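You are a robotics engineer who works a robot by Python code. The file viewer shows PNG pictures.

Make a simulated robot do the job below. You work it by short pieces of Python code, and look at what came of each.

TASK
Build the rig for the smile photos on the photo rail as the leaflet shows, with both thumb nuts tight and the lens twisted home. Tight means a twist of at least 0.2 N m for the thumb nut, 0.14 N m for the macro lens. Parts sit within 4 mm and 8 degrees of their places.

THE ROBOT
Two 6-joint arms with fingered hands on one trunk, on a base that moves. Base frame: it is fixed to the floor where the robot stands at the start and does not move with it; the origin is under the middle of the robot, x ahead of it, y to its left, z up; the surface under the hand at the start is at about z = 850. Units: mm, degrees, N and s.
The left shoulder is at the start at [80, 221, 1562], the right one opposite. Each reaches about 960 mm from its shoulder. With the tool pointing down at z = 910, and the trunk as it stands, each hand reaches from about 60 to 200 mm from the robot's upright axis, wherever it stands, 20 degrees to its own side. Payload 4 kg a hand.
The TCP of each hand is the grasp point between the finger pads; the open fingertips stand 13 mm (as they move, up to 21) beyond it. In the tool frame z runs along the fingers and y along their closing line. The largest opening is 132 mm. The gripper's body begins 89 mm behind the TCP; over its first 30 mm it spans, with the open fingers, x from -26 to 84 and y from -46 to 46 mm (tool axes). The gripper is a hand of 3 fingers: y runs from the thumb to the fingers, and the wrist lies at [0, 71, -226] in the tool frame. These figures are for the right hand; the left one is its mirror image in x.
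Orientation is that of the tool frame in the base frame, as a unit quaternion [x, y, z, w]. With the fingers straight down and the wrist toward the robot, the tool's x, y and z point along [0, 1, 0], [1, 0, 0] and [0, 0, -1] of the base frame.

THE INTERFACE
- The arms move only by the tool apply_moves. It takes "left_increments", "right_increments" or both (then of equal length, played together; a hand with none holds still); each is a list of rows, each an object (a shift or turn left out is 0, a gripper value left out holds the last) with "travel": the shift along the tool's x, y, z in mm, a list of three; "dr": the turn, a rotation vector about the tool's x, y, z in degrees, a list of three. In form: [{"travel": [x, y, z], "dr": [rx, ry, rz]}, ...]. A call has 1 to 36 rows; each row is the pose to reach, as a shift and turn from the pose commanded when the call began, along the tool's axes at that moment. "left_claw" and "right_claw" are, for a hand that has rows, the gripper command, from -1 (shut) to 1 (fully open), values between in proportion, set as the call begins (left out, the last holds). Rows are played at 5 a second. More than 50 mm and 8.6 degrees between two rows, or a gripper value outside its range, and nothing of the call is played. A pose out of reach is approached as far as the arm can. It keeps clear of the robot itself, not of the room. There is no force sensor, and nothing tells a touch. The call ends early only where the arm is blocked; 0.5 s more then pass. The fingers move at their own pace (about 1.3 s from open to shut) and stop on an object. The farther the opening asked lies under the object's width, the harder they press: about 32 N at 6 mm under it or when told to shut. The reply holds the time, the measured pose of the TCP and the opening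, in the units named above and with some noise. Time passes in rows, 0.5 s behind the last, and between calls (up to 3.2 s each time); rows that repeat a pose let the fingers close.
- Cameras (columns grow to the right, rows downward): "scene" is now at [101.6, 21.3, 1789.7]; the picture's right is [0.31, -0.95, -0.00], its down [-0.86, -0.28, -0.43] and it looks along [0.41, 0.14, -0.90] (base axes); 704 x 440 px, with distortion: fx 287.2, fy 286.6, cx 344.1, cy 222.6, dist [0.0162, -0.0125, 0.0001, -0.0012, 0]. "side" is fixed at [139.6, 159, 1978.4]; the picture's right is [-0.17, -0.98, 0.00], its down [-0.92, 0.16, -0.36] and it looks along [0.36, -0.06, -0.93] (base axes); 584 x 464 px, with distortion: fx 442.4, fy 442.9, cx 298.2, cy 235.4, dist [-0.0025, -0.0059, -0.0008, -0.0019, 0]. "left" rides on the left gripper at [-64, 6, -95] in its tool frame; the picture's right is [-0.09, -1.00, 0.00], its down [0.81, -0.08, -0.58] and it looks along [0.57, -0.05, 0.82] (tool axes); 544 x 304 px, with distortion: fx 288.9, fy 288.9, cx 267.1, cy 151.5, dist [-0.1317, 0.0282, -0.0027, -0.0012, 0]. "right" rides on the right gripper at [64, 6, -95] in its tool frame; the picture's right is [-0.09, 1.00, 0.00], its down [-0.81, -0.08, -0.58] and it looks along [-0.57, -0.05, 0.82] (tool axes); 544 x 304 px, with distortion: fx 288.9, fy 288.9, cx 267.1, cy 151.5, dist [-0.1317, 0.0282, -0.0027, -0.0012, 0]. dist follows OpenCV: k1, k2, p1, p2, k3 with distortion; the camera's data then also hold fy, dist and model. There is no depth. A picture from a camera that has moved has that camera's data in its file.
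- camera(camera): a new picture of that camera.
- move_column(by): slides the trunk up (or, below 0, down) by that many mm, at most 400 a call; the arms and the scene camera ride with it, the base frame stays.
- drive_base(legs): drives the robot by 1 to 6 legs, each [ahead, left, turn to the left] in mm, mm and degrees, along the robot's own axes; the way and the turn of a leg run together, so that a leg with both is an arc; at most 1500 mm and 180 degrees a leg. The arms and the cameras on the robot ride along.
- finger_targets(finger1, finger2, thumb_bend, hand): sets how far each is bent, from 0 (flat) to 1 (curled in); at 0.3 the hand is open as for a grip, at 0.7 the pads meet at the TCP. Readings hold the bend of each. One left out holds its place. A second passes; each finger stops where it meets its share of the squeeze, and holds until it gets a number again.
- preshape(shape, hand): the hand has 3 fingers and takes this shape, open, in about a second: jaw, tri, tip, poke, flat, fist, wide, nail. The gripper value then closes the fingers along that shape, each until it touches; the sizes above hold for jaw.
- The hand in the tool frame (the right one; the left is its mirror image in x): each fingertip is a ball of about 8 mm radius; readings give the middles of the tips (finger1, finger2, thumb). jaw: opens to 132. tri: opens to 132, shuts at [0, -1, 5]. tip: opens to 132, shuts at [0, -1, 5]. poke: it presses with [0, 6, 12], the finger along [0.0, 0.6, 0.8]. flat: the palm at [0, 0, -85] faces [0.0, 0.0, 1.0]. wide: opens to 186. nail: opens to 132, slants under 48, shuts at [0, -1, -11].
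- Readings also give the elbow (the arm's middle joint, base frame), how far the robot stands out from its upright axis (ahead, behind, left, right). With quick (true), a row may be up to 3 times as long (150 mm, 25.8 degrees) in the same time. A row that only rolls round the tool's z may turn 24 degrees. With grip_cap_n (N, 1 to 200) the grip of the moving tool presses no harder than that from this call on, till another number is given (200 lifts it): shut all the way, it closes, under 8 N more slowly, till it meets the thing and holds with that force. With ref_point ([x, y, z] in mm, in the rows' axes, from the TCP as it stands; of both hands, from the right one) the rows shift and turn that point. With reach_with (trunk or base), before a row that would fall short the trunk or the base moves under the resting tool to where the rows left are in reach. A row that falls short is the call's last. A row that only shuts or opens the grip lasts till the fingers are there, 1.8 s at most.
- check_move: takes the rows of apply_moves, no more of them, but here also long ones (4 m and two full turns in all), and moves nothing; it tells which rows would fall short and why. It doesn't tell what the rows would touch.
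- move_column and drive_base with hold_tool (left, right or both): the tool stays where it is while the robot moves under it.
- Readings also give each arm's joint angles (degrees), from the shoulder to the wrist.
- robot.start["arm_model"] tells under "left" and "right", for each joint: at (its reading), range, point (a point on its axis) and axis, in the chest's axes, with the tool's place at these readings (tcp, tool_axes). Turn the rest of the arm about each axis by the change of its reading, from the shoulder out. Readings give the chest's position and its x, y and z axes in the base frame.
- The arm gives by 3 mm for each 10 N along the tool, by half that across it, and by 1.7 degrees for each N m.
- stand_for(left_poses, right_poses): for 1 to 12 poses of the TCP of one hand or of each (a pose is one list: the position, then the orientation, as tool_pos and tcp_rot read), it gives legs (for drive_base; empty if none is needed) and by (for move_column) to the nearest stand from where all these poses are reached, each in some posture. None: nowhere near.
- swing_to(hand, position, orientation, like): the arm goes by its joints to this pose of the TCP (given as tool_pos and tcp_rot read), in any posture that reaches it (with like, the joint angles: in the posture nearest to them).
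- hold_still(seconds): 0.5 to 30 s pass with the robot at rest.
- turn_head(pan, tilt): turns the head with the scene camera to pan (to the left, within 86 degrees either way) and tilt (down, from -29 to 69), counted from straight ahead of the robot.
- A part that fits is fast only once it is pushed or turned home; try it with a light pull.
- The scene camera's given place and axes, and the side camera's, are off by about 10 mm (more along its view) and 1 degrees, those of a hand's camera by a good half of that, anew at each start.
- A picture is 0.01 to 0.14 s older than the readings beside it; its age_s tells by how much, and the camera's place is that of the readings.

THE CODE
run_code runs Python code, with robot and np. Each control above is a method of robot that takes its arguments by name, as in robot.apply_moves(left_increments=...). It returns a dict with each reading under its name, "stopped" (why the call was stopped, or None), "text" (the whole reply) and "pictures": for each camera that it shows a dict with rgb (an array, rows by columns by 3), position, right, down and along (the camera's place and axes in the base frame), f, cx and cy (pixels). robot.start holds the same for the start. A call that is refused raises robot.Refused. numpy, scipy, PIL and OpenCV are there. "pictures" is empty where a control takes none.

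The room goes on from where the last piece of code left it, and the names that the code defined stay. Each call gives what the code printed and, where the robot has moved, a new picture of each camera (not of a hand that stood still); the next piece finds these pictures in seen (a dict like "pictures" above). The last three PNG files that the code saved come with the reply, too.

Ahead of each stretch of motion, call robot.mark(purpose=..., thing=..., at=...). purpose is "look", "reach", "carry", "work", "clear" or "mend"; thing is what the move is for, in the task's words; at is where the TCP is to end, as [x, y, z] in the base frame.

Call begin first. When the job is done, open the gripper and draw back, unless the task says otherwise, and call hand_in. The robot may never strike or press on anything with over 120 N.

Request:
begin()

```text
The code runs in /workdir/runs/start0.
time_s: 0.0
left_tool_pos: [728.5, 221.6, 1029.8]
left_tcp_rot: [0.685, 0.685, 0.175, 0.175]
left_gripper_width: 131.9
left_shape: jaw
left_bend: [0.3, 0.3, 0.3]
left_fingertips: [[-12.6, 74.4, 4.6], [12.2, 74.3, 4.5], [-0.4, -74.1, 3.4]]
left_joint angles: [0.0, 36.7, 0.0, 56.7, 0.0, -104.5, 0.0]
left_elbow: [335.6, 224.8, 1283.0]
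right_tool_pos: [635.1, -247.6, 985.2]
right_tcp_rot: [0.707, 0.707, -0.001, -0.001]
right_gripper_width: 131.7
right_shape: jaw
right_bend: [0.3, 0.3, 0.3]
right_fingertips: [[12.0, 73.5, 4.8], [-12.0, 73.8, 4.8], [0.4, -75.1, 4.0]]
right_joint angles: [2.4, 46.7, 0.0, 29.5, -1.7, -116.1, -2.6]
right_elbow: [379.3, -233.1, 1332.1]
trunk travel left (down, up): [-814.0, 26.0]
robot x, y, heading: [-0.7, -1.1, 0.1]
stands out: [807.0, 290.0, 292.0, 296.0]
chest position: [6.5, -0.4, 1561.8]
chest axes: [[1.0, 0.0, -0.0038], [0.0, 1.0, 0.0001], [0.0038, -0.0001, 1.0]]
head pan, tilt: [18.3, 64.1]
at 0 s; pictures: scene, right, left, side
```

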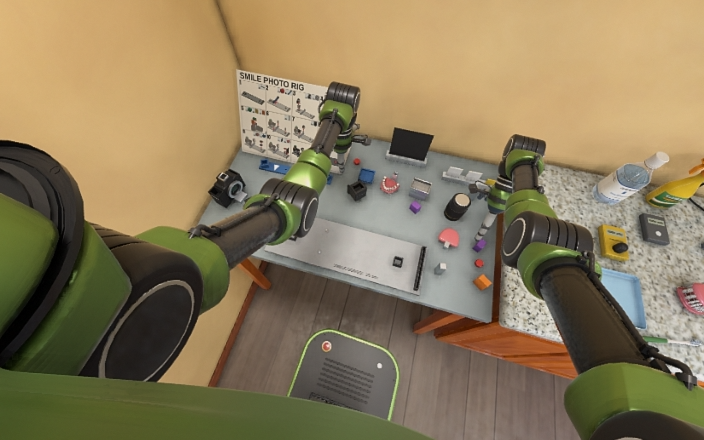

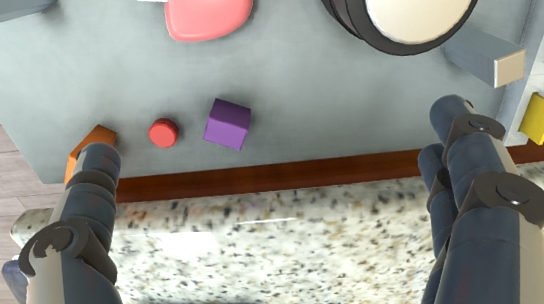

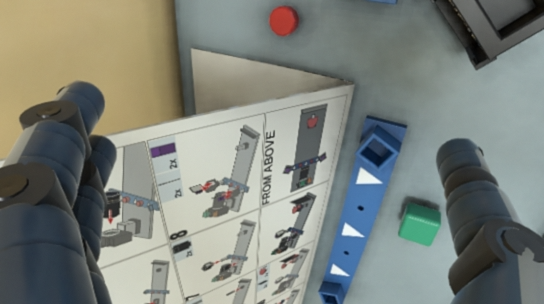

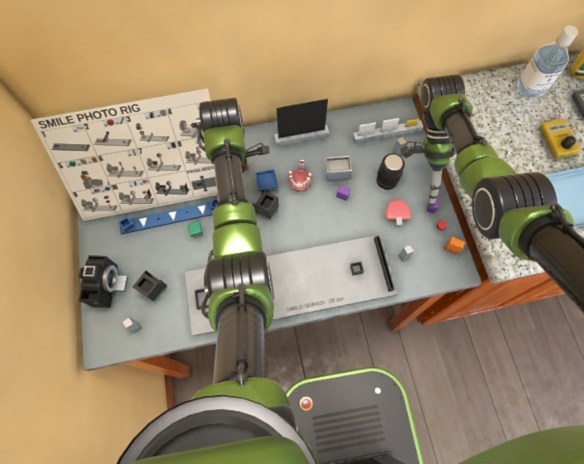

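```python
import numpy as np, cv2, json
from PIL import Image
print(robot.start.keys())
for k,v in robot.start['pictures'].items():
    print(k, {a:(b if a!='rgb' else b.shape) for a,b in v.items()})
print(robot.start['arm_model'])
def save(img,name,box=None,s=3):
    im=Image.fromarray(img)
    if box: im=im.crop(box)
    im=im.resize((int(im.width*s),int(im.height*s)),Image.LANCZOS)
    im.save(name)
P=robot.start['pictures']
save(P['side']['rgb'],'a.png',(20,80,240,240),6)
save(P['scene']['rgb'],'b.png',(200,60,520,330),4)
save(P['left']['rgb'],'c.png',None,3)
```

```text
dict_keys(['stopped', 'text', 'time_s', 'left_tool_pos', 'left_tcp_rot', 'left_gripper_width', 'left_shape', 'left_bend', 'left_fingertips', 'left_joint angles', 'left_elbow', 'right_tool_pos', 'right_tcp_rot', 'right_gripper_width', 'right_shape', 'right_bend', 'right_fingertips', 'right_joint angles', 'right_elbow', 'trunk travel left (down, up)', 'robot x, y, heading', 'stands out', 'chest position', 'chest axes', 'head pan, tilt', 'pictures', 'arm_model'])
scene {'position': array([ 101.6,   21.3, 1789.7]), 'right': array([ 0.3132, -0.9497, -0.0012]), 'down': array([-0.8561, -0.2817, -0.4332]), 'along': array([ 0.4111,  0.1367, -0.9013]), 'f': 287.2, 'cx': 344.1, 'cy': 222.6, 'fy': 286.6, 'dist': array([ 0.0162, -0.0125,  0.0001, -0.0012,  0.    ]), 'model': 'radial', 'age_s': 0.02, 'rgb': (440, 704, 3)}
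right {'position': array([ 640.5, -185. , 1080.5]), 'right': array([ 9.957e-01, -9.270e-02, -7.000e-04]), 'down': array([-0.0754, -0.8141,  0.5758]), 'along': array([-0.0539, -0.5733, -0.8176]), 'f': 288.9, 'cx': 267.1, 'cy': 151.5, 'fy': 288.9, 'dist': array([-0.1317,  0.0282, -0.0027, -0.0012,  0.    ]), 'model': 'radial', 'age_s': 0.022, 'rgb': (304, 544, 3)}
left {'position': array([ 687.7,  157.6, 1117.1]), 'right': array([-0.8742, -0.0936, -0.4764]), 'down': array([-0.3427,  0.8141,  0.4689]), 'along': array([ 0.3439,  0.5732, -0.7438]), 'f': 288.9, 'cx': 267.1, 'cy': 151.5, 'fy': 288.9, 'dist': array([-0.1317,  0.0282, -0.0027, -0.0012,  0.    ]), 'model': 'radial', 'age_s': 0.032, 'rgb': (304, 544, 3)}
side {'position': array([ 139.6,  159. , 1978.4]), 'right': array([-0.1748, -0.9846,  0.    ]), 'down': array([-0.9168,  0.1628, -0.3646]), 'along': array([ 0.359 , -0.0637, -0.9312]), 'f': 442.4, 'cx': 298.2, 'cy': 235.4, 'fy': 442.9, 'dist': array([-0.0025, -0.0059, -0.0008, -0.0019,  0.    ]), 'model': 'radial', 'age_s': 0.097, 'rgb': (464, 584, 3)}
{'left': {'at': [0.0, 36.65, 0.0, 56.69, 0.0, -104.54, -0.01], 'range': [[-107.0, 107.0], [-66.0, 124.0], [0.0, 0.0], [2.0, 147.0], [-164.0, 164.0], [-115.0, 115.0], [-172.0, 172.0]], 'point': [[73.7, 220.9, 104.0], [74.1, 220.9, 0.4], [141.6, 220.9, -89.6], [329.5, 220.9, -276.8], [441.0, 220.9, -307.9], [673.2, 220.9, -293.5], [659.8, 220.9, -362.2]], 'axis': [[-0.0038, 0.0001, 1.0], [-0.0001, -1.0, 0.0001], [0.0, 0.0, 0.0], [-0.0001, -1.0, 0.0001], [-0.9981, 0.0, -0.062], [0.0, -1.0, 0.0], [0.1906, 0.0, 0.9817]], 'slides': [False, False, False, False, False, False, False], 'tcp': [720.7, 220.9, -525.1], 'tool_axes': [[0.0001, 1.0, 0.0], [0.8745, -0.0001, 0.485], [0.485, -0.0001, -0.8745]]}, 'right': {'at': [2.44,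 46.7, 0.0, 29.54, -1.74, -116.07, -2.64], 'range': [[-107.0, 107.0], [-66.0, 124.0], [0.0, 0.0], [2.0, 147.0], [-164.0, 164.0], [-115.0, 115.0], [-172.0, 172.0]], 'point': [[73.7, -220.7, 104.0], [74.1, -220.7, 0.4], [156.2, -224.2, -76.4], [373.6, -233.5, -228.0], [471.1, -237.6, -290.5], [696.9, -247.3, -345.0], [652.3, -247.3, -398.9]], 'axis': [[0.0038, -0.0001, -1.0], [-0.0426, -0.9991, -0.0001], [0.0, 0.0, 0.0], [-0.0426, -0.9991, -0.0001], [0.9713, -0.0414, -0.2342], [-0.0355, -0.9989, 0.0295], [-0.6381, 0.0, -0.7699]], 'slides': [False, False, False, False, False, False, False], 'tcp': [627.6, -247.3, -571.0], 'tool_axes': [[0.0, 1.0, -0.0001], [1.0, 0.0, 0.0061], [0.0061, -0.0001, -1.0]]}}
at 0 s; pictures: a.png, b.png, c.png
```

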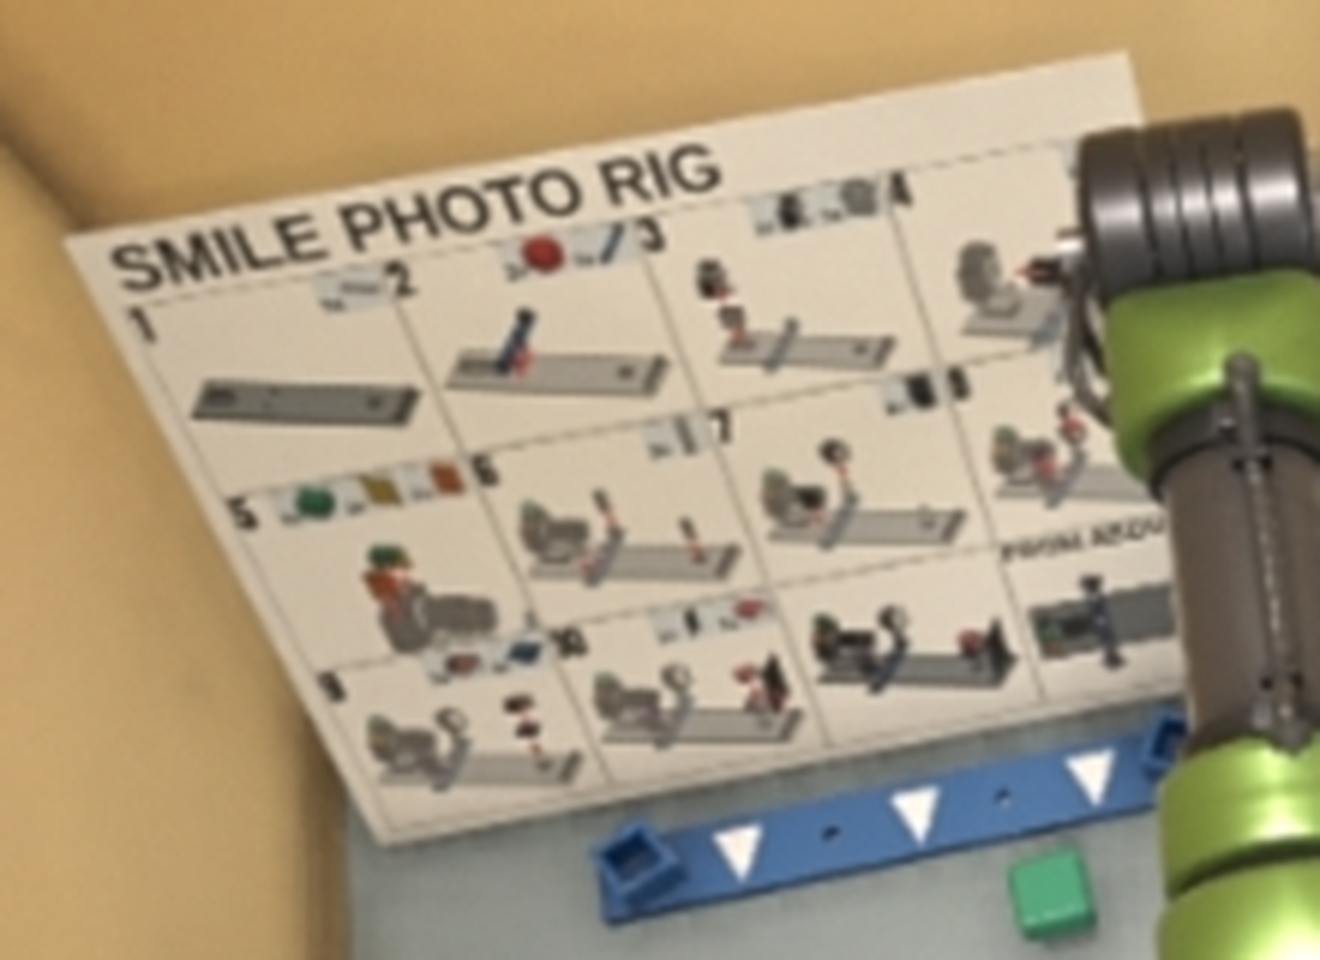

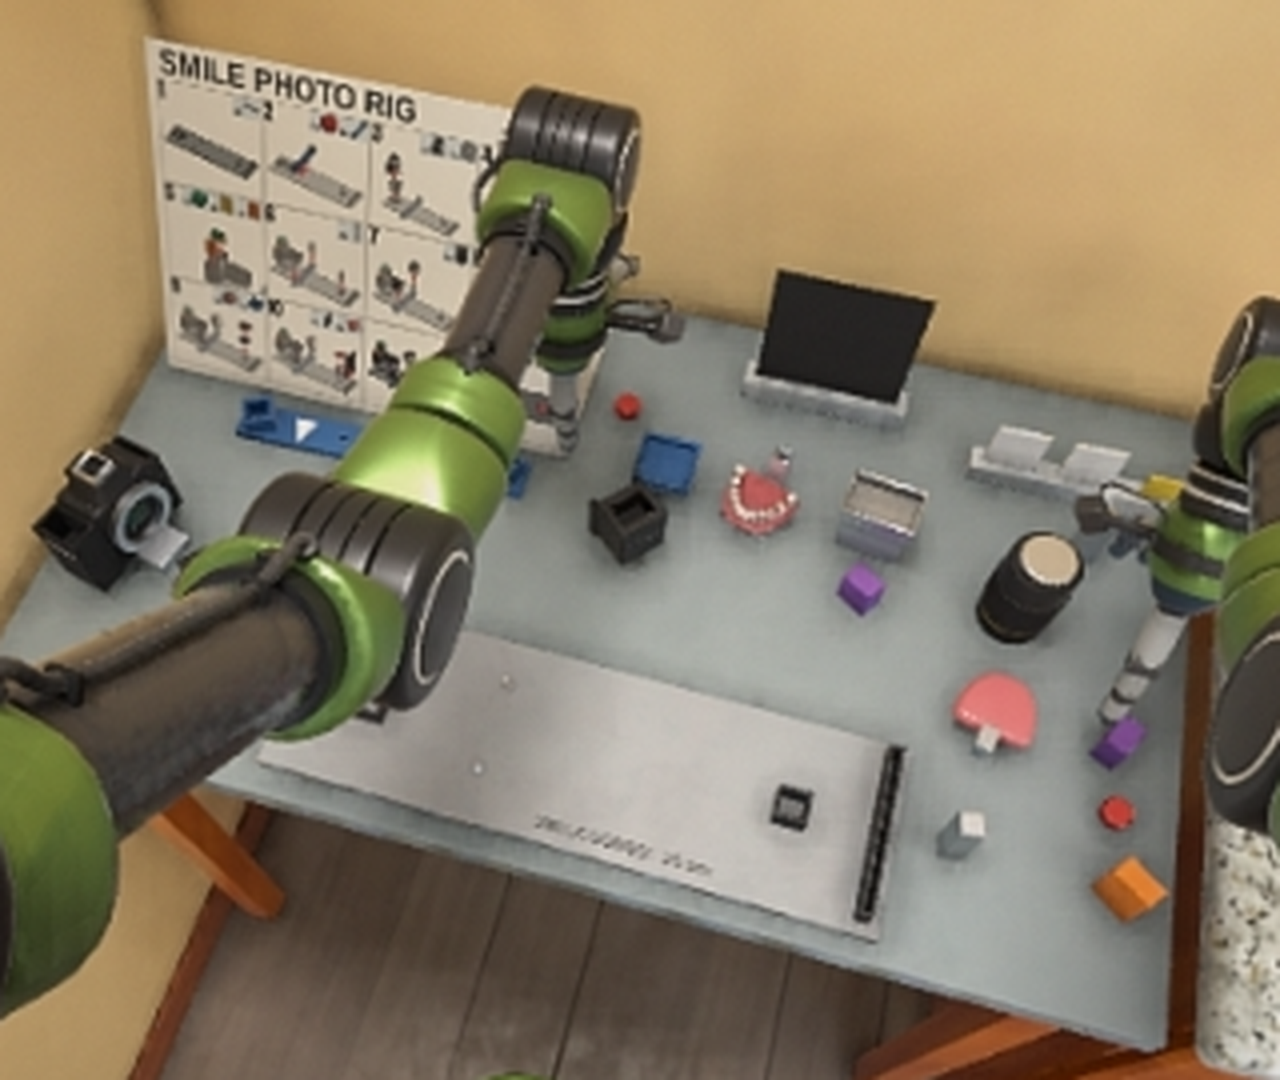

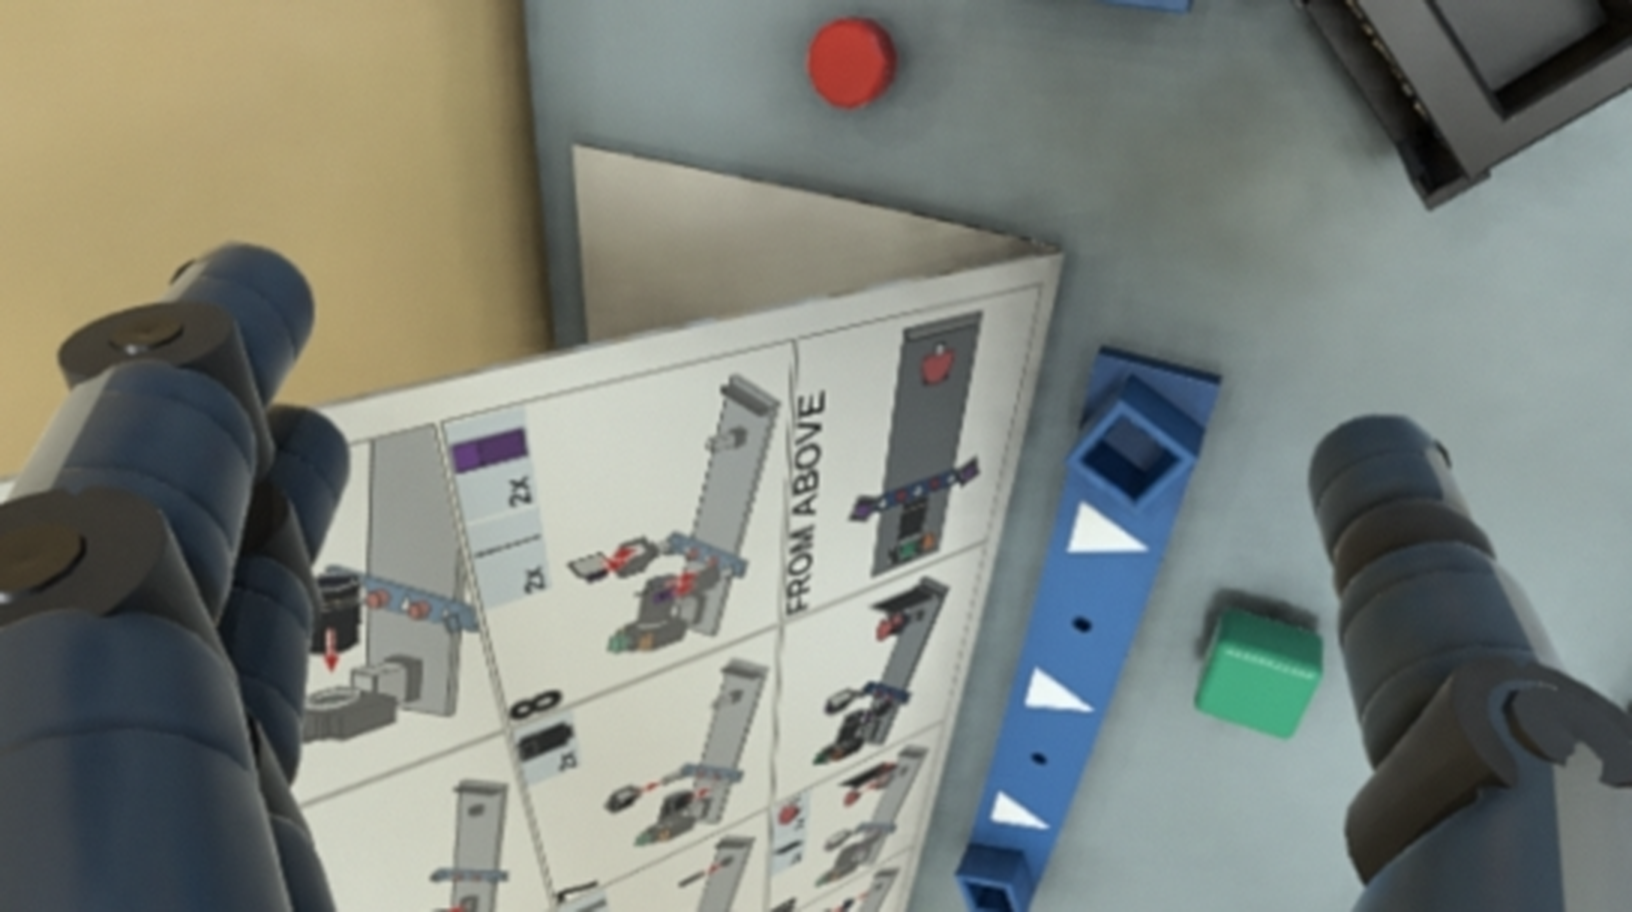

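```python
def cam(name,n=1):
    acc=None
    for i in range(n):
        r=robot.camera(camera=name)
        p=r['pictures'][name]
        acc=p['rgb'].astype(float) if acc is None else acc+p['rgb']
    p=dict(p); p['rgb']=(acc/n).round().clip(0,255).astype(np.uint8); p['r']={k:v for k,v in r.items() if k!='pictures'}
    return p
S0=cam('side',8); C0=cam('scene',8)
print(S0['r']['text'])
save(S0['rgb'],'a.png',(60,180,300,380),6)
save(S0['rgb'],'b.png',(240,90,490,320),6)
save(P['right']['rgb'],'c.png',None,3)
```

```text
taken
at 0 s; pictures: a.png, b.png, c.png
```

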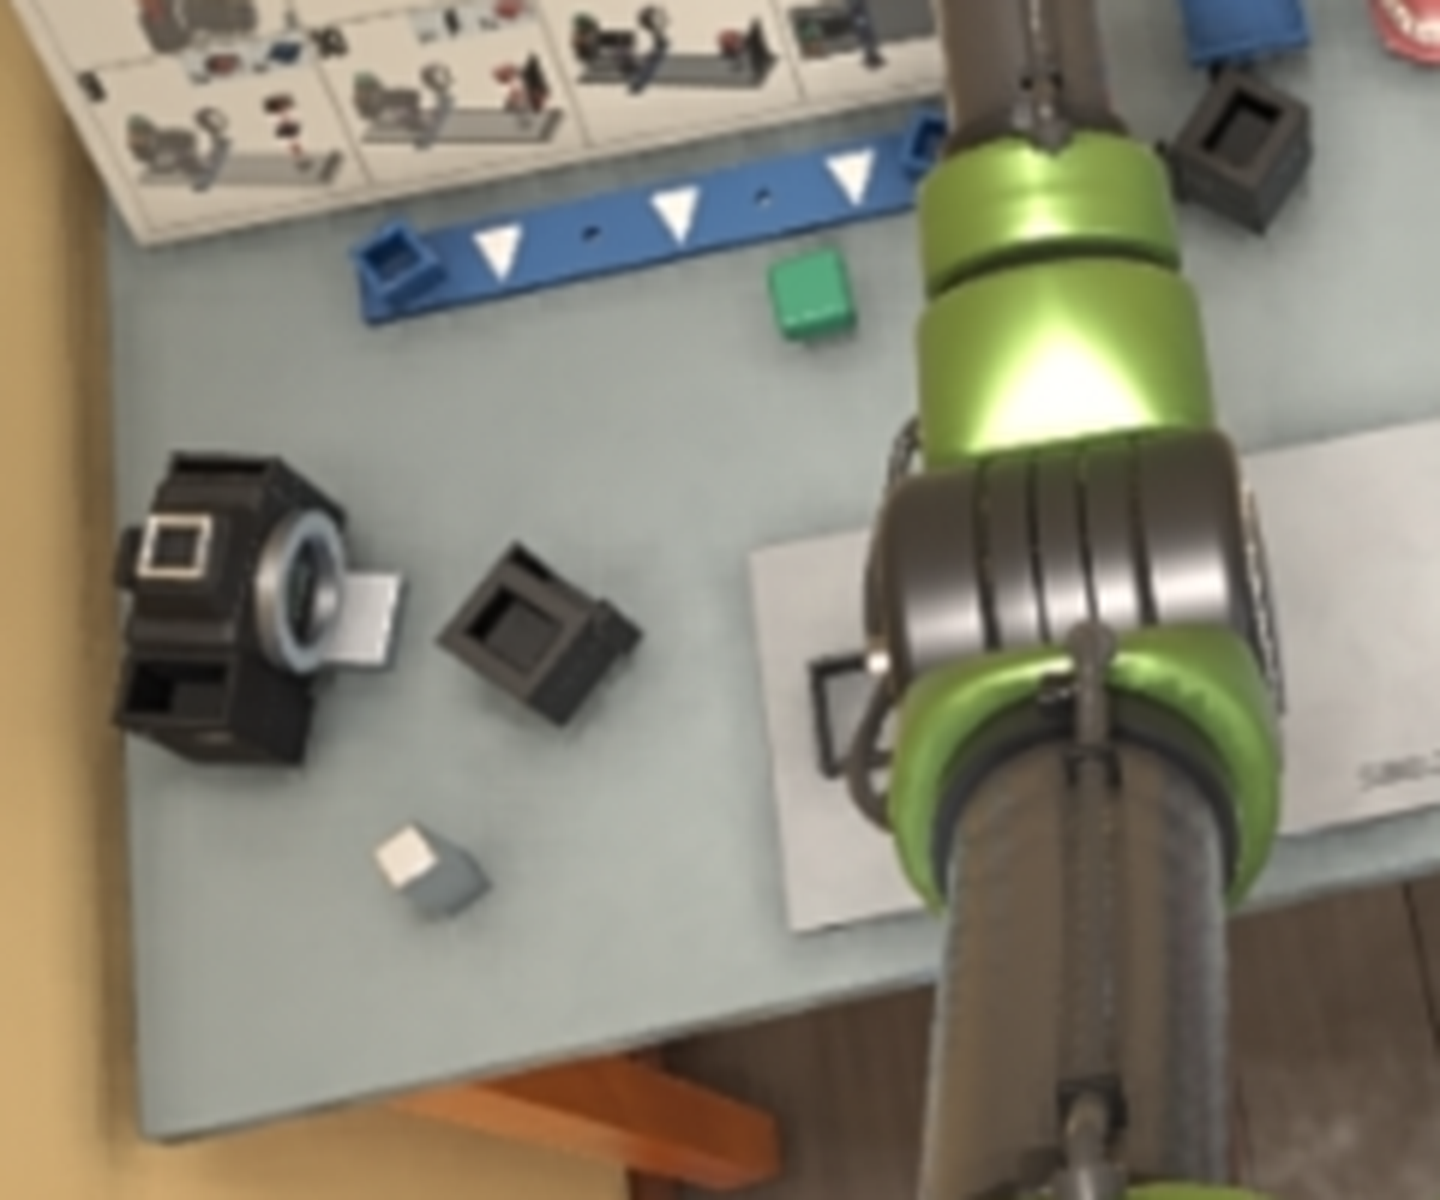

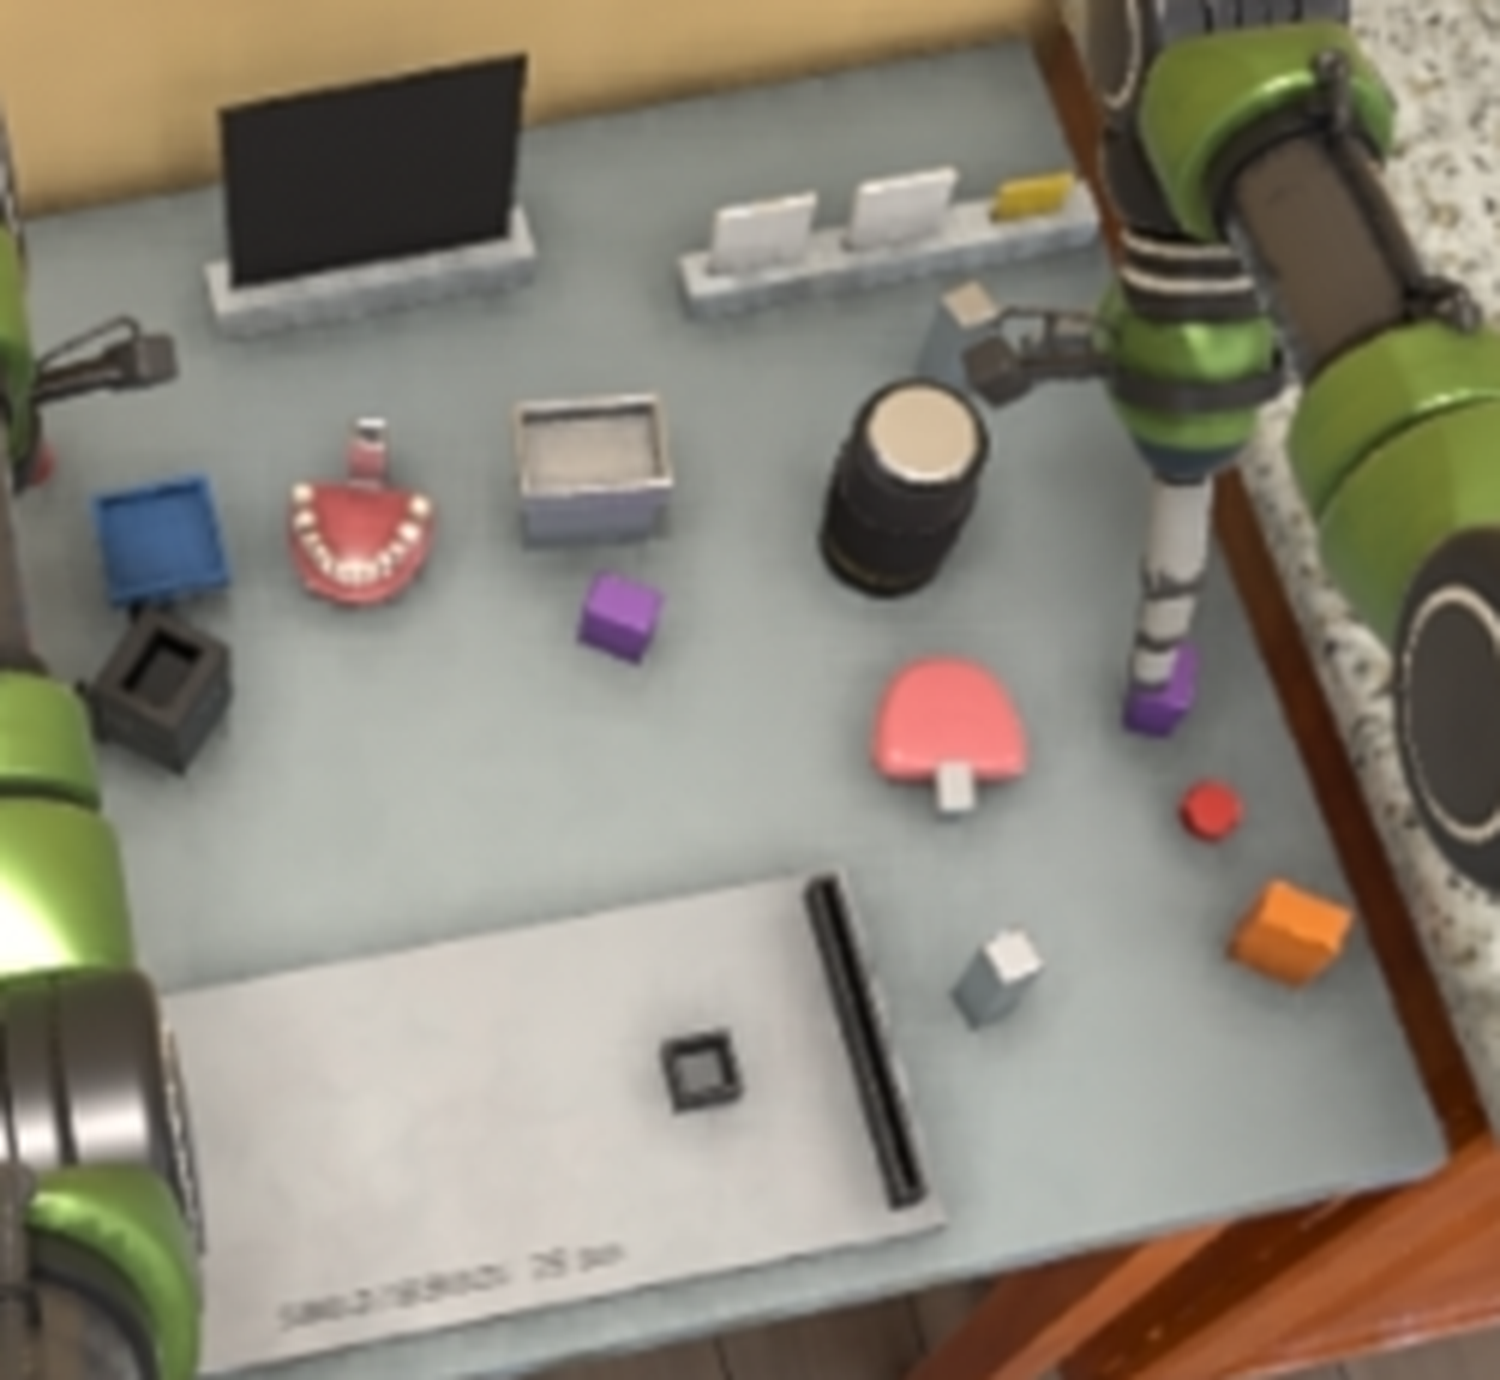

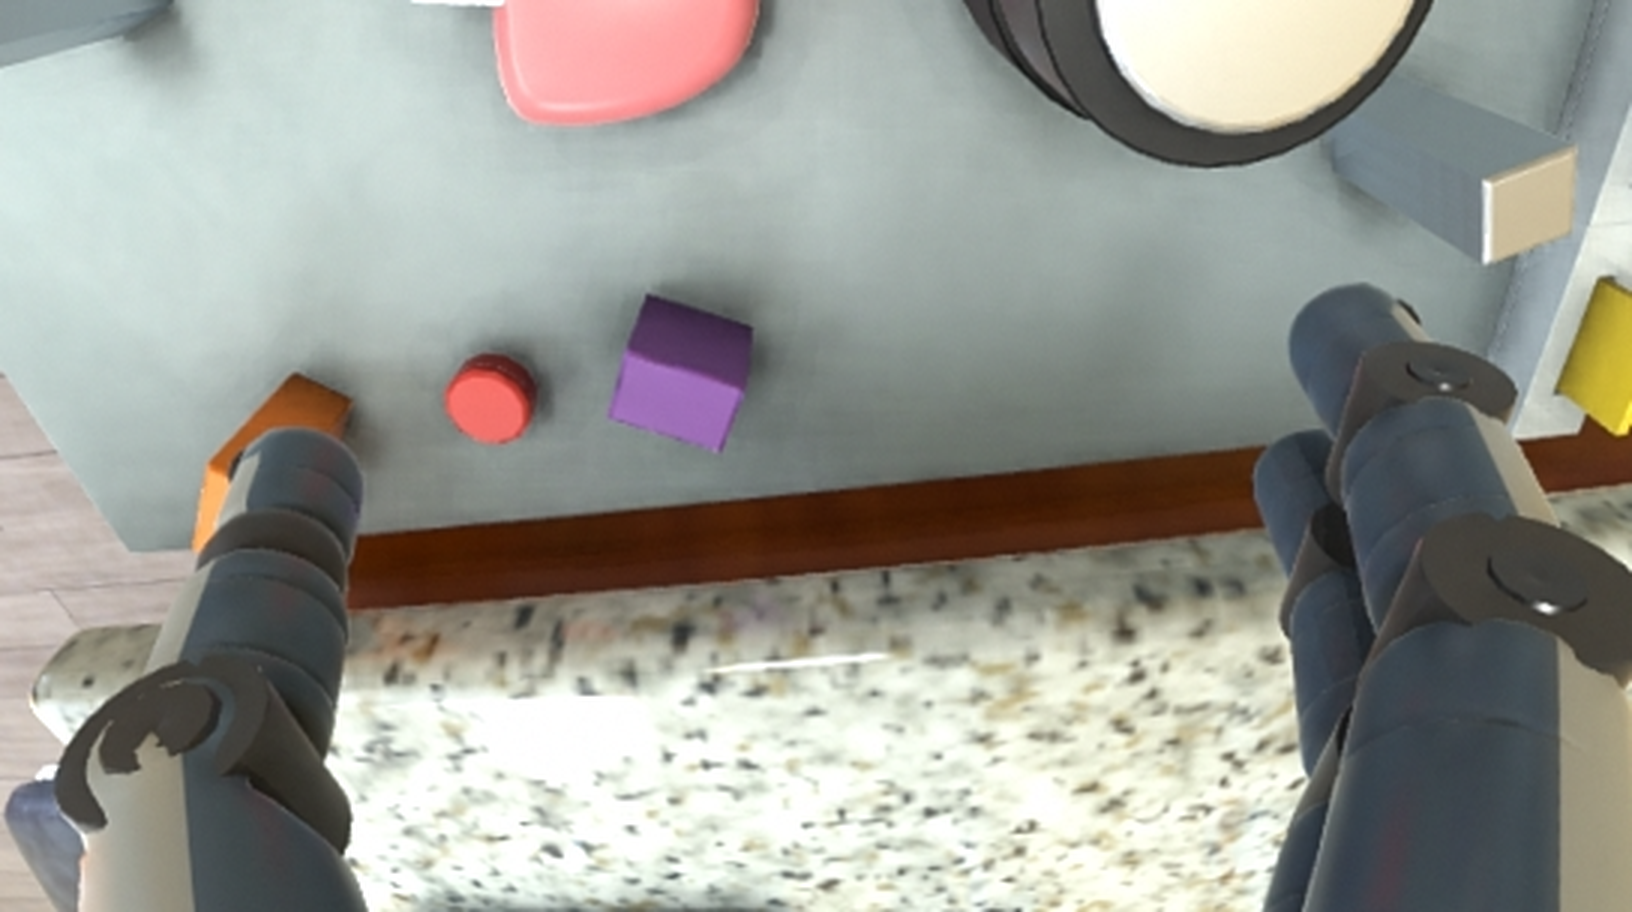

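```python
from scipy.spatial.transform import Rotation as Rot, Slerp
from scipy.optimize import least_squares
np.set_printoptions(precision=2,suppress=True,linewidth=160)
def KM(p): return np.array([[p['f'],0,p['cx']],[0,p.get('fy',p['f']),p['cy']],[0,0,1.]])
def RM(p):
    M=np.array([p['right'],p['down'],p['along']],float).T
    u,s,vt=np.linalg.svd(M); return u@vt
def ray(p,uv):
    x=cv2.undistortPointsIter(np.array(uv,float).reshape(-1,1,2),KM(p),np.array(p['dist'],float),None,None,(cv2.TERM_CRITERIA_COUNT|cv2.TERM_CRITERIA_EPS,50,1e-9)).reshape(-1,2)
    d=np.c_[x,np.ones(len(x))]@RM(p).T
    d/=np.linalg.norm(d,axis=1,keepdims=True)
    return d[0] if np.ndim(uv)==1 else d
def onz(p,uv,z):
    d=ray(p,uv); o=np.array(p['position'],float)
    if d.ndim==1: return o+d*(z-o[2])/d[2]
    return o+d*((z-o[2])/d[:,2])[:,None]
def proj(p,X):
    X=np.array(X,float); one=X.ndim==1
    Xc=(X.reshape(-1,3)-p['position'])@RM(p)
    x=Xc[:,0]/Xc[:,2]; y=Xc[:,1]/Xc[:,2]
    k1,k2,p1,p2,k3=p['dist']; r2=x*x+y*y
    g=1+k1*r2+k2*r2**2+k3*r2**3
    xd=x*g+2*p1*x*y+p2*(r2+2*x*x); yd=y*g+p1*(r2+2*y*y)+2*p2*x*y
    uv=np.c_[p['f']*xd+p['cx'],p.get('fy',p['f'])*yd+p['cy']]
    bad=(Xc[:,2]<=0)|(r2>2.6)
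    uv[bad]=-1e4
    return uv[0] if one else uv
def tri(obs):
    A=np.zeros((3,3)); b=np.zeros(3); L=[]
    for p,uv in obs:
        d=ray(p,uv); M=np.eye(3)-np.outer(d,d); A+=M; b+=M@p['position']; L.append((M,p['position']))
    X=np.linalg.solve(A,b)
    return X,[round(float(np.linalg.norm(M@(X-o))),1) for M,o in L]
def warp(p,O,U,V,w,h,s):
    # image of the plane O+U*a+V*b, s px per mm
    a,b=np.meshgrid(np.arange(int(w*s))/s,np.arange(int(h*s))/s)
    X=np.array(O,float)+a[...,None]*np.array(U,float)+b[...,None]*np.array(V,float)
    uv=proj(p,X.reshape(-1,3)).reshape(a.shape+(2,)).astype(np.float32)
    return cv2.remap(p['rgb'],uv[...,0],uv[...,1],cv2.INTER_CUBIC)
def top(p,z,x0,x1,y0,y1,s,name=None,grid=50):
    im=warp(p,[x1,y1,z],[0,-1,0],[-1,0,0],y1-y0,x1-x0,s).copy()
    if grid:
        for x in np.arange(np.ceil(x0/grid)*grid,x1,grid):
            for y in np.arange(np.ceil(y0/grid)*grid,y1,grid):
                cv2.drawMarker(im,(int(round((y1-y)*s)),int(round((x1-x)*s))),(0,255,255),cv2.MARKER_CROSS,7,1)
            cv2.putText(im,str(int(x)),(2,int((x1-x)*s)+4),0,0.45,(255,0,0),1)
        for y in np.arange(np.ceil(y0/grid)*grid,y1,grid):
            cv2.putText(im,str(int(y)),(int((y1-y)*s)-12,12),0,0.45,(255,0,0),1)
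    if name: Image.fromarray(im).save(name)
    return im
top(S0,850,330,950,-380,640,1.5,'a.png');top(C0,850,330,950,-380,640,1.5,'b.png')
L0=P['left'];R0=P['right']
print(tri([(S0,(31,119.5)),(C0,(236.5,69.5))]))
print(tri([(S0,(84,220.5)),(C0,(242.3,151.5))]))
print(tri([(S0,(397,293.5)),(C0,(419.5,294.5))]))
print(tri([(S0,(442,225)),(C0,(479,263)),(R0,(163,133))]))
print(tri([(C0,(356.7,161.5)),(L0,(283,21))]))
print(tri([(C0,(343,174)),(L0,(354,84))]))
print(onz(S0,(207.8,88.5),1100))
```

```text
(array([ 862.78,  665.12, 1113.5 ]), [4.9, 4.9])
(array([715.66, 661.29, 848.85]), [6.9, 6.9])
(array([ 385.37, -165.2 ,  765.86]), [1.5, 1.5])
(array([ 530.67, -315.85,  852.4 ]), [3.8, 3.6, 1.1])
(array([813.39, 206.85, 842.18]), [3.9, 3.9])
(array([725.43, 238.76, 864.14]), [7.3, 7.3])
[ 896.6   249.08 1100.  ]
at 0 s; pictures: a.png, b.png
```

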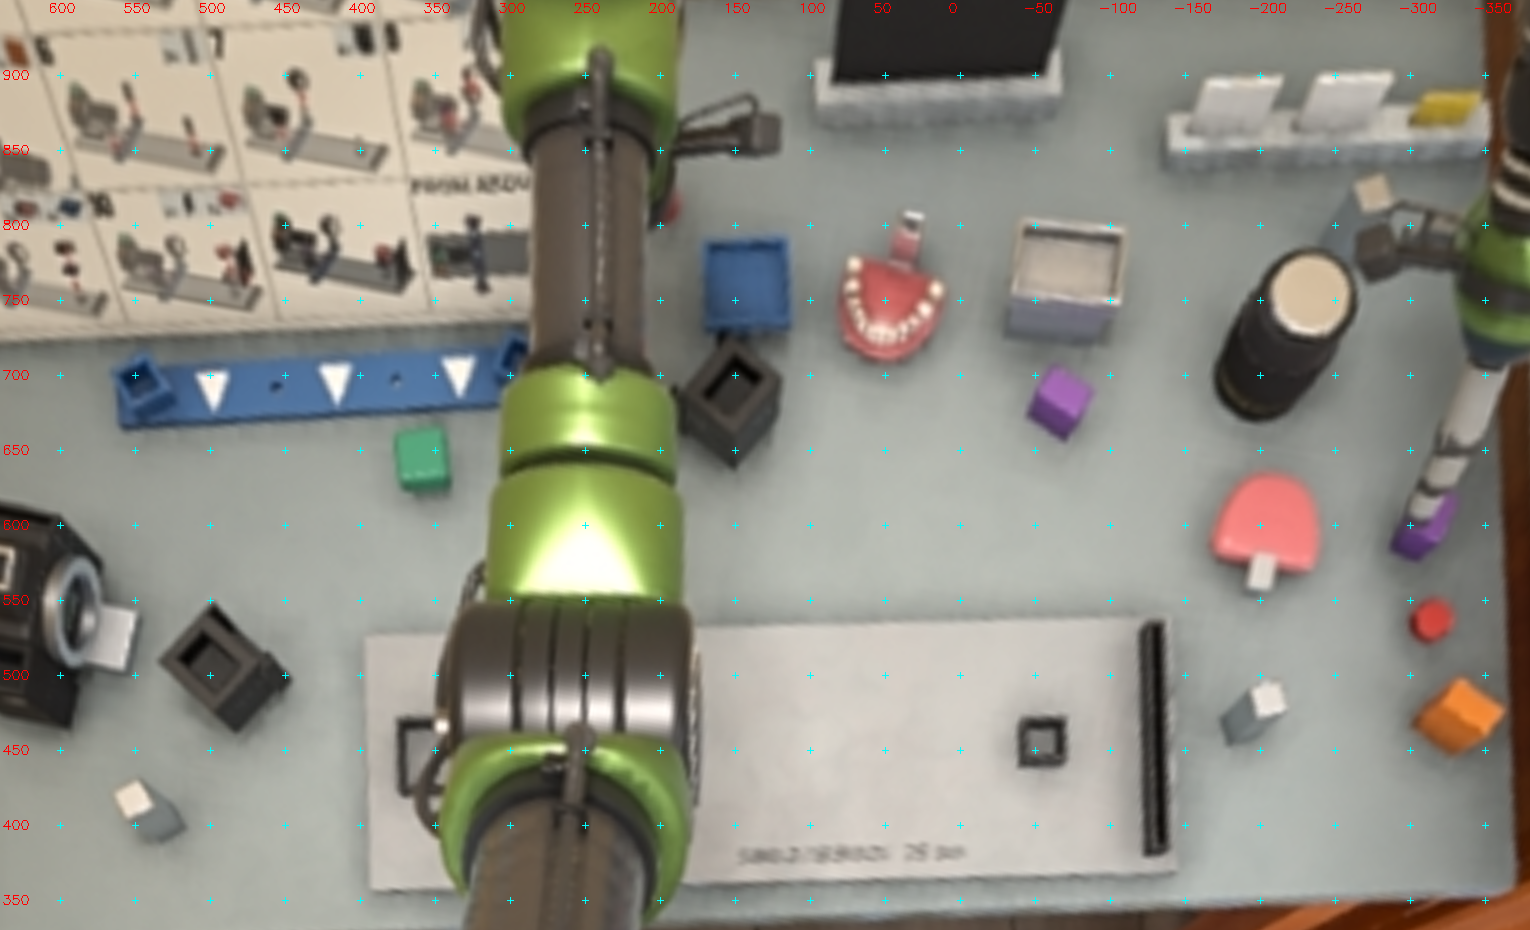

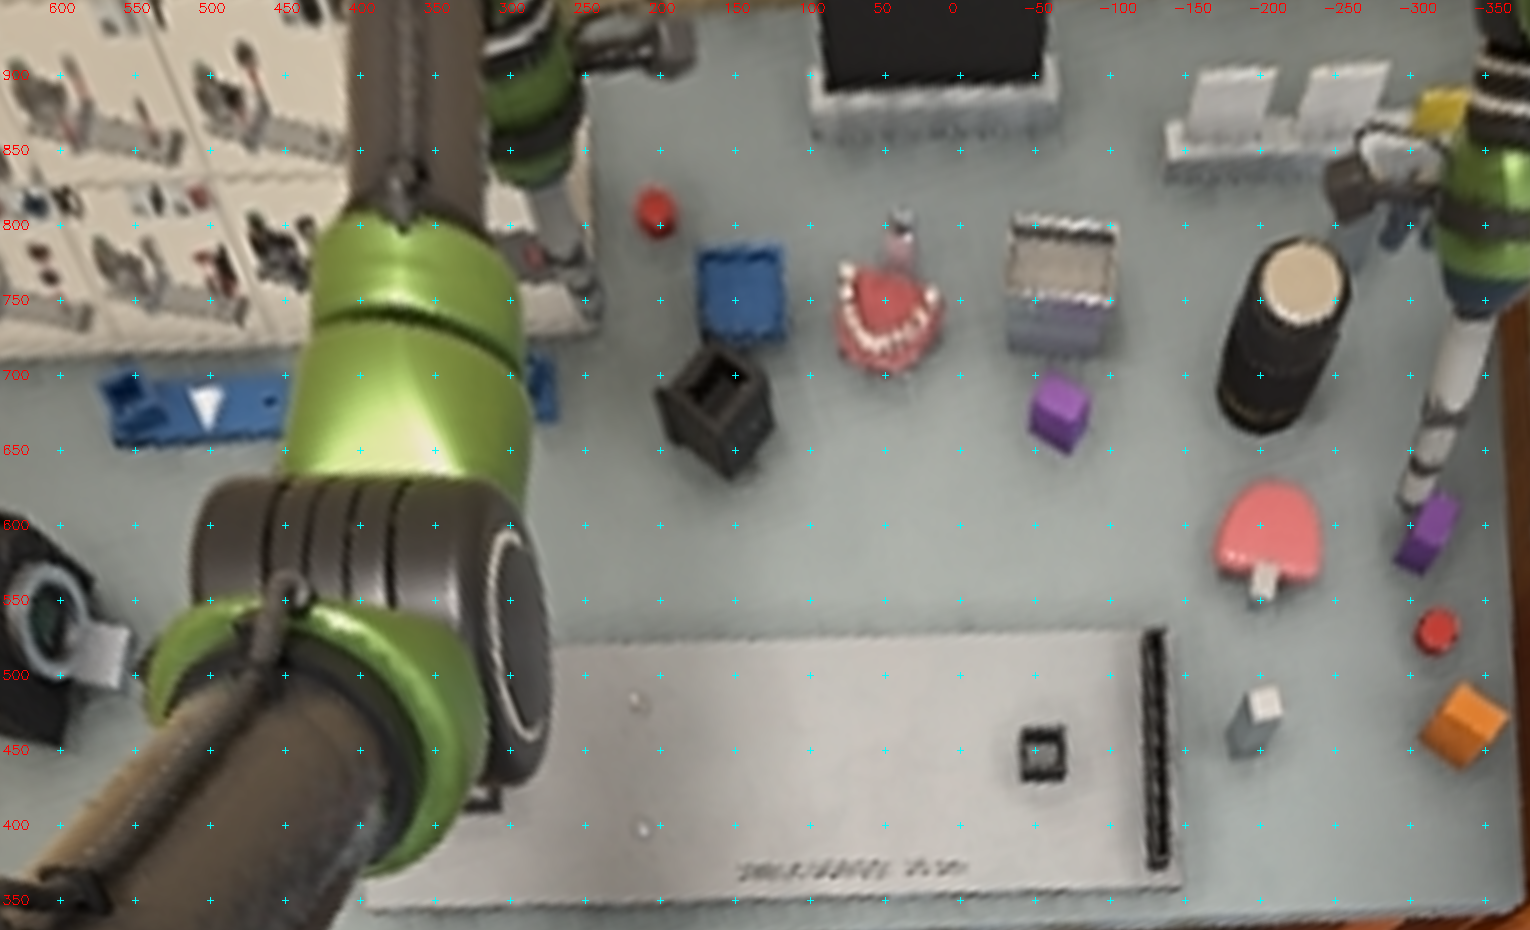

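```python
import time
AM=robot.start['arm_model']
ST={k:v for k,v in robot.start.items() if k not in('pictures','arm_model')}
def rodr(a,th):
    K=np.array([[0,-a[2],a[1]],[a[2],0,-a[0]],[-a[1],a[0],0]]); return np.eye(3)+np.sin(th)*K+(1-np.cos(th))*K@K
JI=[0,1,3,4,5,6]
def fkc(h,q,full=False):
    m=AM[h]; R=np.eye(3); t=np.zeros(3); pts=[];axs=[]
    for i in JI:
        a=np.array(m['axis'][i]);a=a/np.linalg.norm(a); p=np.array(m['point'][i])
        pts.append(R@p+t); axs.append(R@a)
        Ri=rodr(a,np.radians(q[i]-m['at'][i])); ti=p-Ri@p
        t=R@ti+t; R=R@Ri
    T=R@np.array(m['tcp'])+t; A=R@np.array(m['tool_axes']).T
    return (T,A,np.array(pts),np.array(axs)) if full else (T,A)
def chest(st=None,dz=0,dxy=(0,0)):
    st=st or ST
    return np.array(st['chest position'])+[dxy[0],dxy[1],dz],np.array(st['chest axes']).T
def ik(h,pos,R,q0,ch=None,it=40):
    c,C=ch or chest()
    pc=C.T@(np.array(pos,float)-c); Rc=C.T@R
    q=np.array(q0,float)
    for k in range(it):
        T,A,pts,axs=fkc(h,q,True)
        e=np.r_[pc-T,200*Rot.from_matrix(Rc@A.T).as_rotvec()]
        if np.linalg.norm(e)<0.05: break
        J=np.r_[np.cross(axs,T-pts).T,200*axs.T]
        dq=np.linalg.solve(J.T@J+25*np.eye(6),J.T@e)
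        m=np.abs(dq).max()
        if m>0.35: dq*=0.35/m
        q[JI]+=np.degrees(dq)
    return q,np.linalg.norm(e)
def margin(h,q):
    r=np.array(AM[h]['range']); return min(min(q[i]-r[i,0],r[i,1]-q[i]) for i in JI)
def wrapq(q):
    q=q.copy(); q=(q+180)%360-180; return q
def ikall(h,pos,R,ch=None):
    out=[]
    for j5,j6,j7 in[(0,-80,0),(40,-70,100),(-40,-70,-100),(40,-70,-100),(-40,-70,100),(130,70,0),(-130,70,0),(130,70,120),(-130,70,-120)]:
        q,e=ik(h,pos,R,[0,45,0,60,j5,j6,j7],ch)
        q=wrapq(q)
        if e<1 and q[3]>0 and not any(np.abs(q-o).max()<2 for o in out): out.append(q)
    return out
def Rdown(psi,tilt=0,roll=0):
    # tool down; psi = heading of tool y in base (deg); tilt about tool x, roll about tool y
    c,s=np.cos(np.radians(psi)),np.sin(np.radians(psi))
    y=np.array([c,s,0.]); z=np.array([0,0,-1.]); x=np.cross(y,z)
    return np.c_[x,y,z]@Rot.from_euler('XY',[tilt,roll],degrees=True).as_matrix()
for h in('left','right'):
    T,A=fkc(h,ST[h+'_joint angles']); c,C=chest(); print(c+C@T,ST[h+'_tool_pos'])
for h,pos in[('left',(450,215,870)),('left',(690,420,860)),('left',(800,200,860)),('right',(450,215,870)),('right',(530,-315,860)),('right',(850,-300,900))]:
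    print(h,pos)
    for psi in range(-180,180,30):
        print('  ',psi,[(q[JI].round().astype(int).tolist(),int(margin(h,q))) for q in ikall(h,pos,Rdown(psi)) if margin(h,q)>-8])
```

```text
[ 725.87  220.57 1034.65] [728.5, 221.6, 1029.8]
[ 631.6  -247.14  988.25] [635.1, -247.6, 985.2]
left (450, 215, 870)
   -180 [([-1, -11, 92, -1, -41, -178], -6)]
   -150 [([-8, -9, 90, -30, -52, -130], 42), ([-8, -9, 90, 150, 52, 50], 13)]
   -120 [([-11, -5, 86, -40, -71, -99], 43), ([-11, -5, 86, 140, 71, 81], 23)]
   -90 [([-12, 1, 80, -39, -90, -75], 24), ([-12, 1, 80, 141, 90, 105], 23)]
   -60 [([-9, 7, 73, -31, -105, -52], 9), ([-9, 7, 73, 149, 105, 128], 9)]
   -30 [([-5, 10, 68, -17, -115, -27], 0), ([-5, 10, 68, 163, 115, 153], 0)]
   0 [([-1, 12, 67, 1, -118, 1], -3)]
   30 [([4, 10, 69, 18, -115, 28], 0), ([4, 10, 69, -162, 115, -152], 0)]
   60 [([8, 6, 74, 32, -105, 53], 10), ([8, 6, 74, -148, 105, -127], 10)]
   90 [([10, 1, 80, 39, -89, 76], 25), ([10, 1, 80, -141, 89, -104], 23)]
   120 [([9, -5, 86, 40, -70, 100], 44), ([9, -5, 86, -140, 70, -80], 23)]
   150 [([6, -9, 90, 29, -51, 132], 39), ([6, -9, 90, -151, 51, -48], 12)]
left (690, 420, 860)
   -180 []
   -150 []
   -120 []
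   -90 []
   -60 []
   -30 []
   0 []
   30 []
   60 []
   90 []
   120 []
   150 []
left (800, 200, 860)
   -180 []
   -150 []
   -120 []
   -90 []
   -60 []
   -30 []
   0 []
   30 []
   60 []
   90 []
   120 []
   150 []
right (450, 215, 870)
   -180 [([-56, 31, 36, -43, -51, -101], 34), ([-56, 31, 36, 137, 51, 79], 26)]
   -150 [([-52, 25, 47, -24, -37, -143], 29), ([-52, 25, 47, 156, 37, 37], 8)]
   -120 [([-48, 24, 48, 14, -34, 160], 12), ([-48, 24, 48, -166, 34, -20], -2)]
   -90 [([-45, 29, 41, 39, -46, 113], 39), ([-45, 29, 41, -141, 46, -67], 23)]
   -60 []
   -30 []
   0 []
   30 []
   60 []
   90 []
   120 []
   150 []
right (530, -315, 860)
   -180 [([14, 4, 75, 14, -40, 159], 13), ([14, 4, 75, -166, 40, -21], -2)]
   -150 [([18, 7, 71, 36, -55, 116], 55), ([18, 7, 71, -144, 55, -64], 20)]
   -120 [([21, 13, 63, 41, -73, 88], 41), ([21, 13, 63, -139, 73, -92], 25)]
   -90 [([20, 20, 53, 37, -89, 64], 25), ([20, 20, 53, -143, 89, -116], 21)]
   -60 [([18, 27, 42, 26, -100, 39], 15), ([18, 27, 42, -154, 99, -141], 9)]
   -30 [([14, 33, 32, 10, -103, 15], 11), ([14, 33, 32, -170, 103, -165], -5)]
   0 [([10, 33, 31, -7, -104, -9], 11)]
   30 [([7, 28, 39, -23, -101, -34], 14), ([7, 28, 39, 157, 101, 146], 6)]
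   60 [([4, 21, 51, -35, -92, -59], 23), ([4, 21, 51, 145, 92, 121], 19)]
   90 [([3, 14, 61, -41, -77, -83], 37), ([3, 14, 61, 139, 77, 97], 25)]
   120 [([4, 8, 70, -38, -59, -110], 56), ([5, 8, 70, 142, 59, 70], 22)]
   150 [([9, 4, 74, -20, -42, -148], 24), ([9, 4, 74, 160, 42, 32], 4)]
right (850, -300, 900)
   -180 []
   -150 []
   -120 []
   -90 []
   -60 []
   -30 []
   0 []
   30 []
   60 []
   90 []
   120 []
   150 []
at 0 s; pictures: none, as the robot has not moved
```

```python
print(S0['r'].keys())
ps=[robot.camera(camera='left')['pictures']['left'] for i in range(6)]
for p in ps: print(p['position'],p['along']*100,p['age_s'])
def feas(h,pos,ch,step=15,m=3,tilt=0):
    s=''
    for psi in range(-180,180,step):
        R=Rdown(psi,tilt); best=-99
        j7=psi*0.85*(1 if h=='left' else -1)
        for sg in(1,-1):
            q,e=ik(h,pos,R,[0,45,0,60,np.sign(j7)*30*sg,-80,j7*sg],ch,it=25); q=wrapq(q)
            if e<1 and q[5]<0: best=max(best,margin(h,q))
        s+='#' if best>10 else '+' if best>m else '.'
    return s
pts=[('left',(450,340,960)),('left',(450,215,870)),('left',(690,420,860)),('left',(530,610,920)),('left',(800,200,860)),('left',(450,-55,920)),('right',(450,215,870)),('right',(450,340,960)),('right',(450,-55,920)),('right',(530,-315,860)),('right',(850,-300,900)),('right',(880,15,950))]
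for dz,dx in[(-100,0),(-200,0),(-300,0),(-100,100),(-200,100)]:
    print(dz,dx)
    for h,pos in pts: print('  %5s %-18s'%(h,pos),feas(h,pos,chest(dz=dz,dxy=(dx,0))))
```

```text
dict_keys(['stopped', 'text', 'taken'])
[ 687.7  157.6 1117.1] [ 34.39  57.32 -74.38] 0.032
[ 687.7  157.6 1117.1] [ 34.39  57.32 -74.38] 0.032
[ 687.7  157.6 1117.1] [ 34.39  57.32 -74.38] 0.032
[ 687.7  157.6 1117.1] [ 34.39  57.32 -74.38] 0.032
[ 687.7  157.6 1117.1] [ 34.39  57.32 -74.38] 0.032
[ 687.7  157.6 1117.1] [ 34.39  57.32 -74.38] 0.032
-100 0
   left (450, 340, 960)    #.+####+............+###
   left (450, 215, 870)    .######..........+######
   left (690, 420, 860)    #.####...............###
   left (530, 610, 920)    ##+.#######+......+#####
   left (800, 200, 860)    ........................
   left (450, -55, 920)    ####+..........+#####..#
  right (450, 215, 870)    ###.+########......#####
  right (450, 340, 960)    ###+.#####.............#
  right (450, -55, 920)    #+.#####+...........####
  right (530, -315, 860)   +######.........+######.
  right (850, -300, 900)   ........................
  right (880, 15, 950)     ........................
-200 0
   left (450, 340, 960)    +..##+...............+##
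   left (450, 215, 870)    .####+.............+###+
   left (690, 420, 860)    #.+######.........######
   left (530, 610, 920)    ##+.#####+..........+###
   left (800, 200, 860)    .##...................##
   left (450, -55, 920)    ###..............+###..#
  right (450, 215, 870)    ###.+#####+..........+##
  right (450, 340, 960)    ###+.#######.........###
  right (450, -55, 920)    #..###+..............+##
  right (530, -315, 860)   +####+............#####.
  right (850, -300, 900)   ........................
  right (880, 15, 950)     ........................
-300 0
   left (450, 340, 960)    ........................
   left (450, 215, 870)    .+##+...............+##+
   left (690, 420, 860)    #.+#####+..........+####
   left (530, 610, 920)    ##..+###+.............+#
   left (800, 200, 860)    .####...............###+
   left (450, -55, 920)    #+................+++..+
  right (450, 215, 870)    ###..####+............+#
  right (450, 340, 960)    ###..+####+...........+#
  right (450, -55, 920)    +..++..................+
  right (530, -315, 860)   .###+..............+##+.
  right (850, -300, 900)   .#.....................+
  right (880, 15, 950)     ........................
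-100 100
   left (450, 340, 960)    #+.####+.............###
   left (450, 215, 870)    .#####+...........######
   left (690, 420, 860)    #.+#######+++..+++######
   left (530, 610, 920)    ###.+#####+.........+###
   left (800, 200, 860)    .#####.............#####
   left (450, -55, 920)    ###+...........+#####.##
  right (450, 215, 870)    ####.#######+.......+###
  right (450, 340, 960)    ####.+#######.......####
  right (450, -55, 920)    ##.#####+...........+###
  right (530, -315, 860)   ######+.........+######.
  right (850, -300, 900)   .###................###+
  right (880, 15, 950)     ........................
-200 100
   left (450, 340, 960)    ....++................++
   left (450, 215, 870)    .+###+.............+###+
   left (690, 420, 860)    #..#####+..........+####
   left (530, 610, 920)    ###.+####+............+#
   left (800, 200, 860)    .#######+.......+######+
   left (450, -55, 920)    ##..............+###+.+#
  right (450, 215, 870)    ###+.#####+...........+#
  right (450, 340, 960)    ####..####+...........+#
  right (450, -55, 920)    #+.+###...............+#
  right (530, -315, 860)   +###+.............+###+.
  right (850, -300, 900)   .#####............#####.
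  right (880, 15, 950)     #.+##.................##
at 0 s; pictures: none, as the robot has not moved
```

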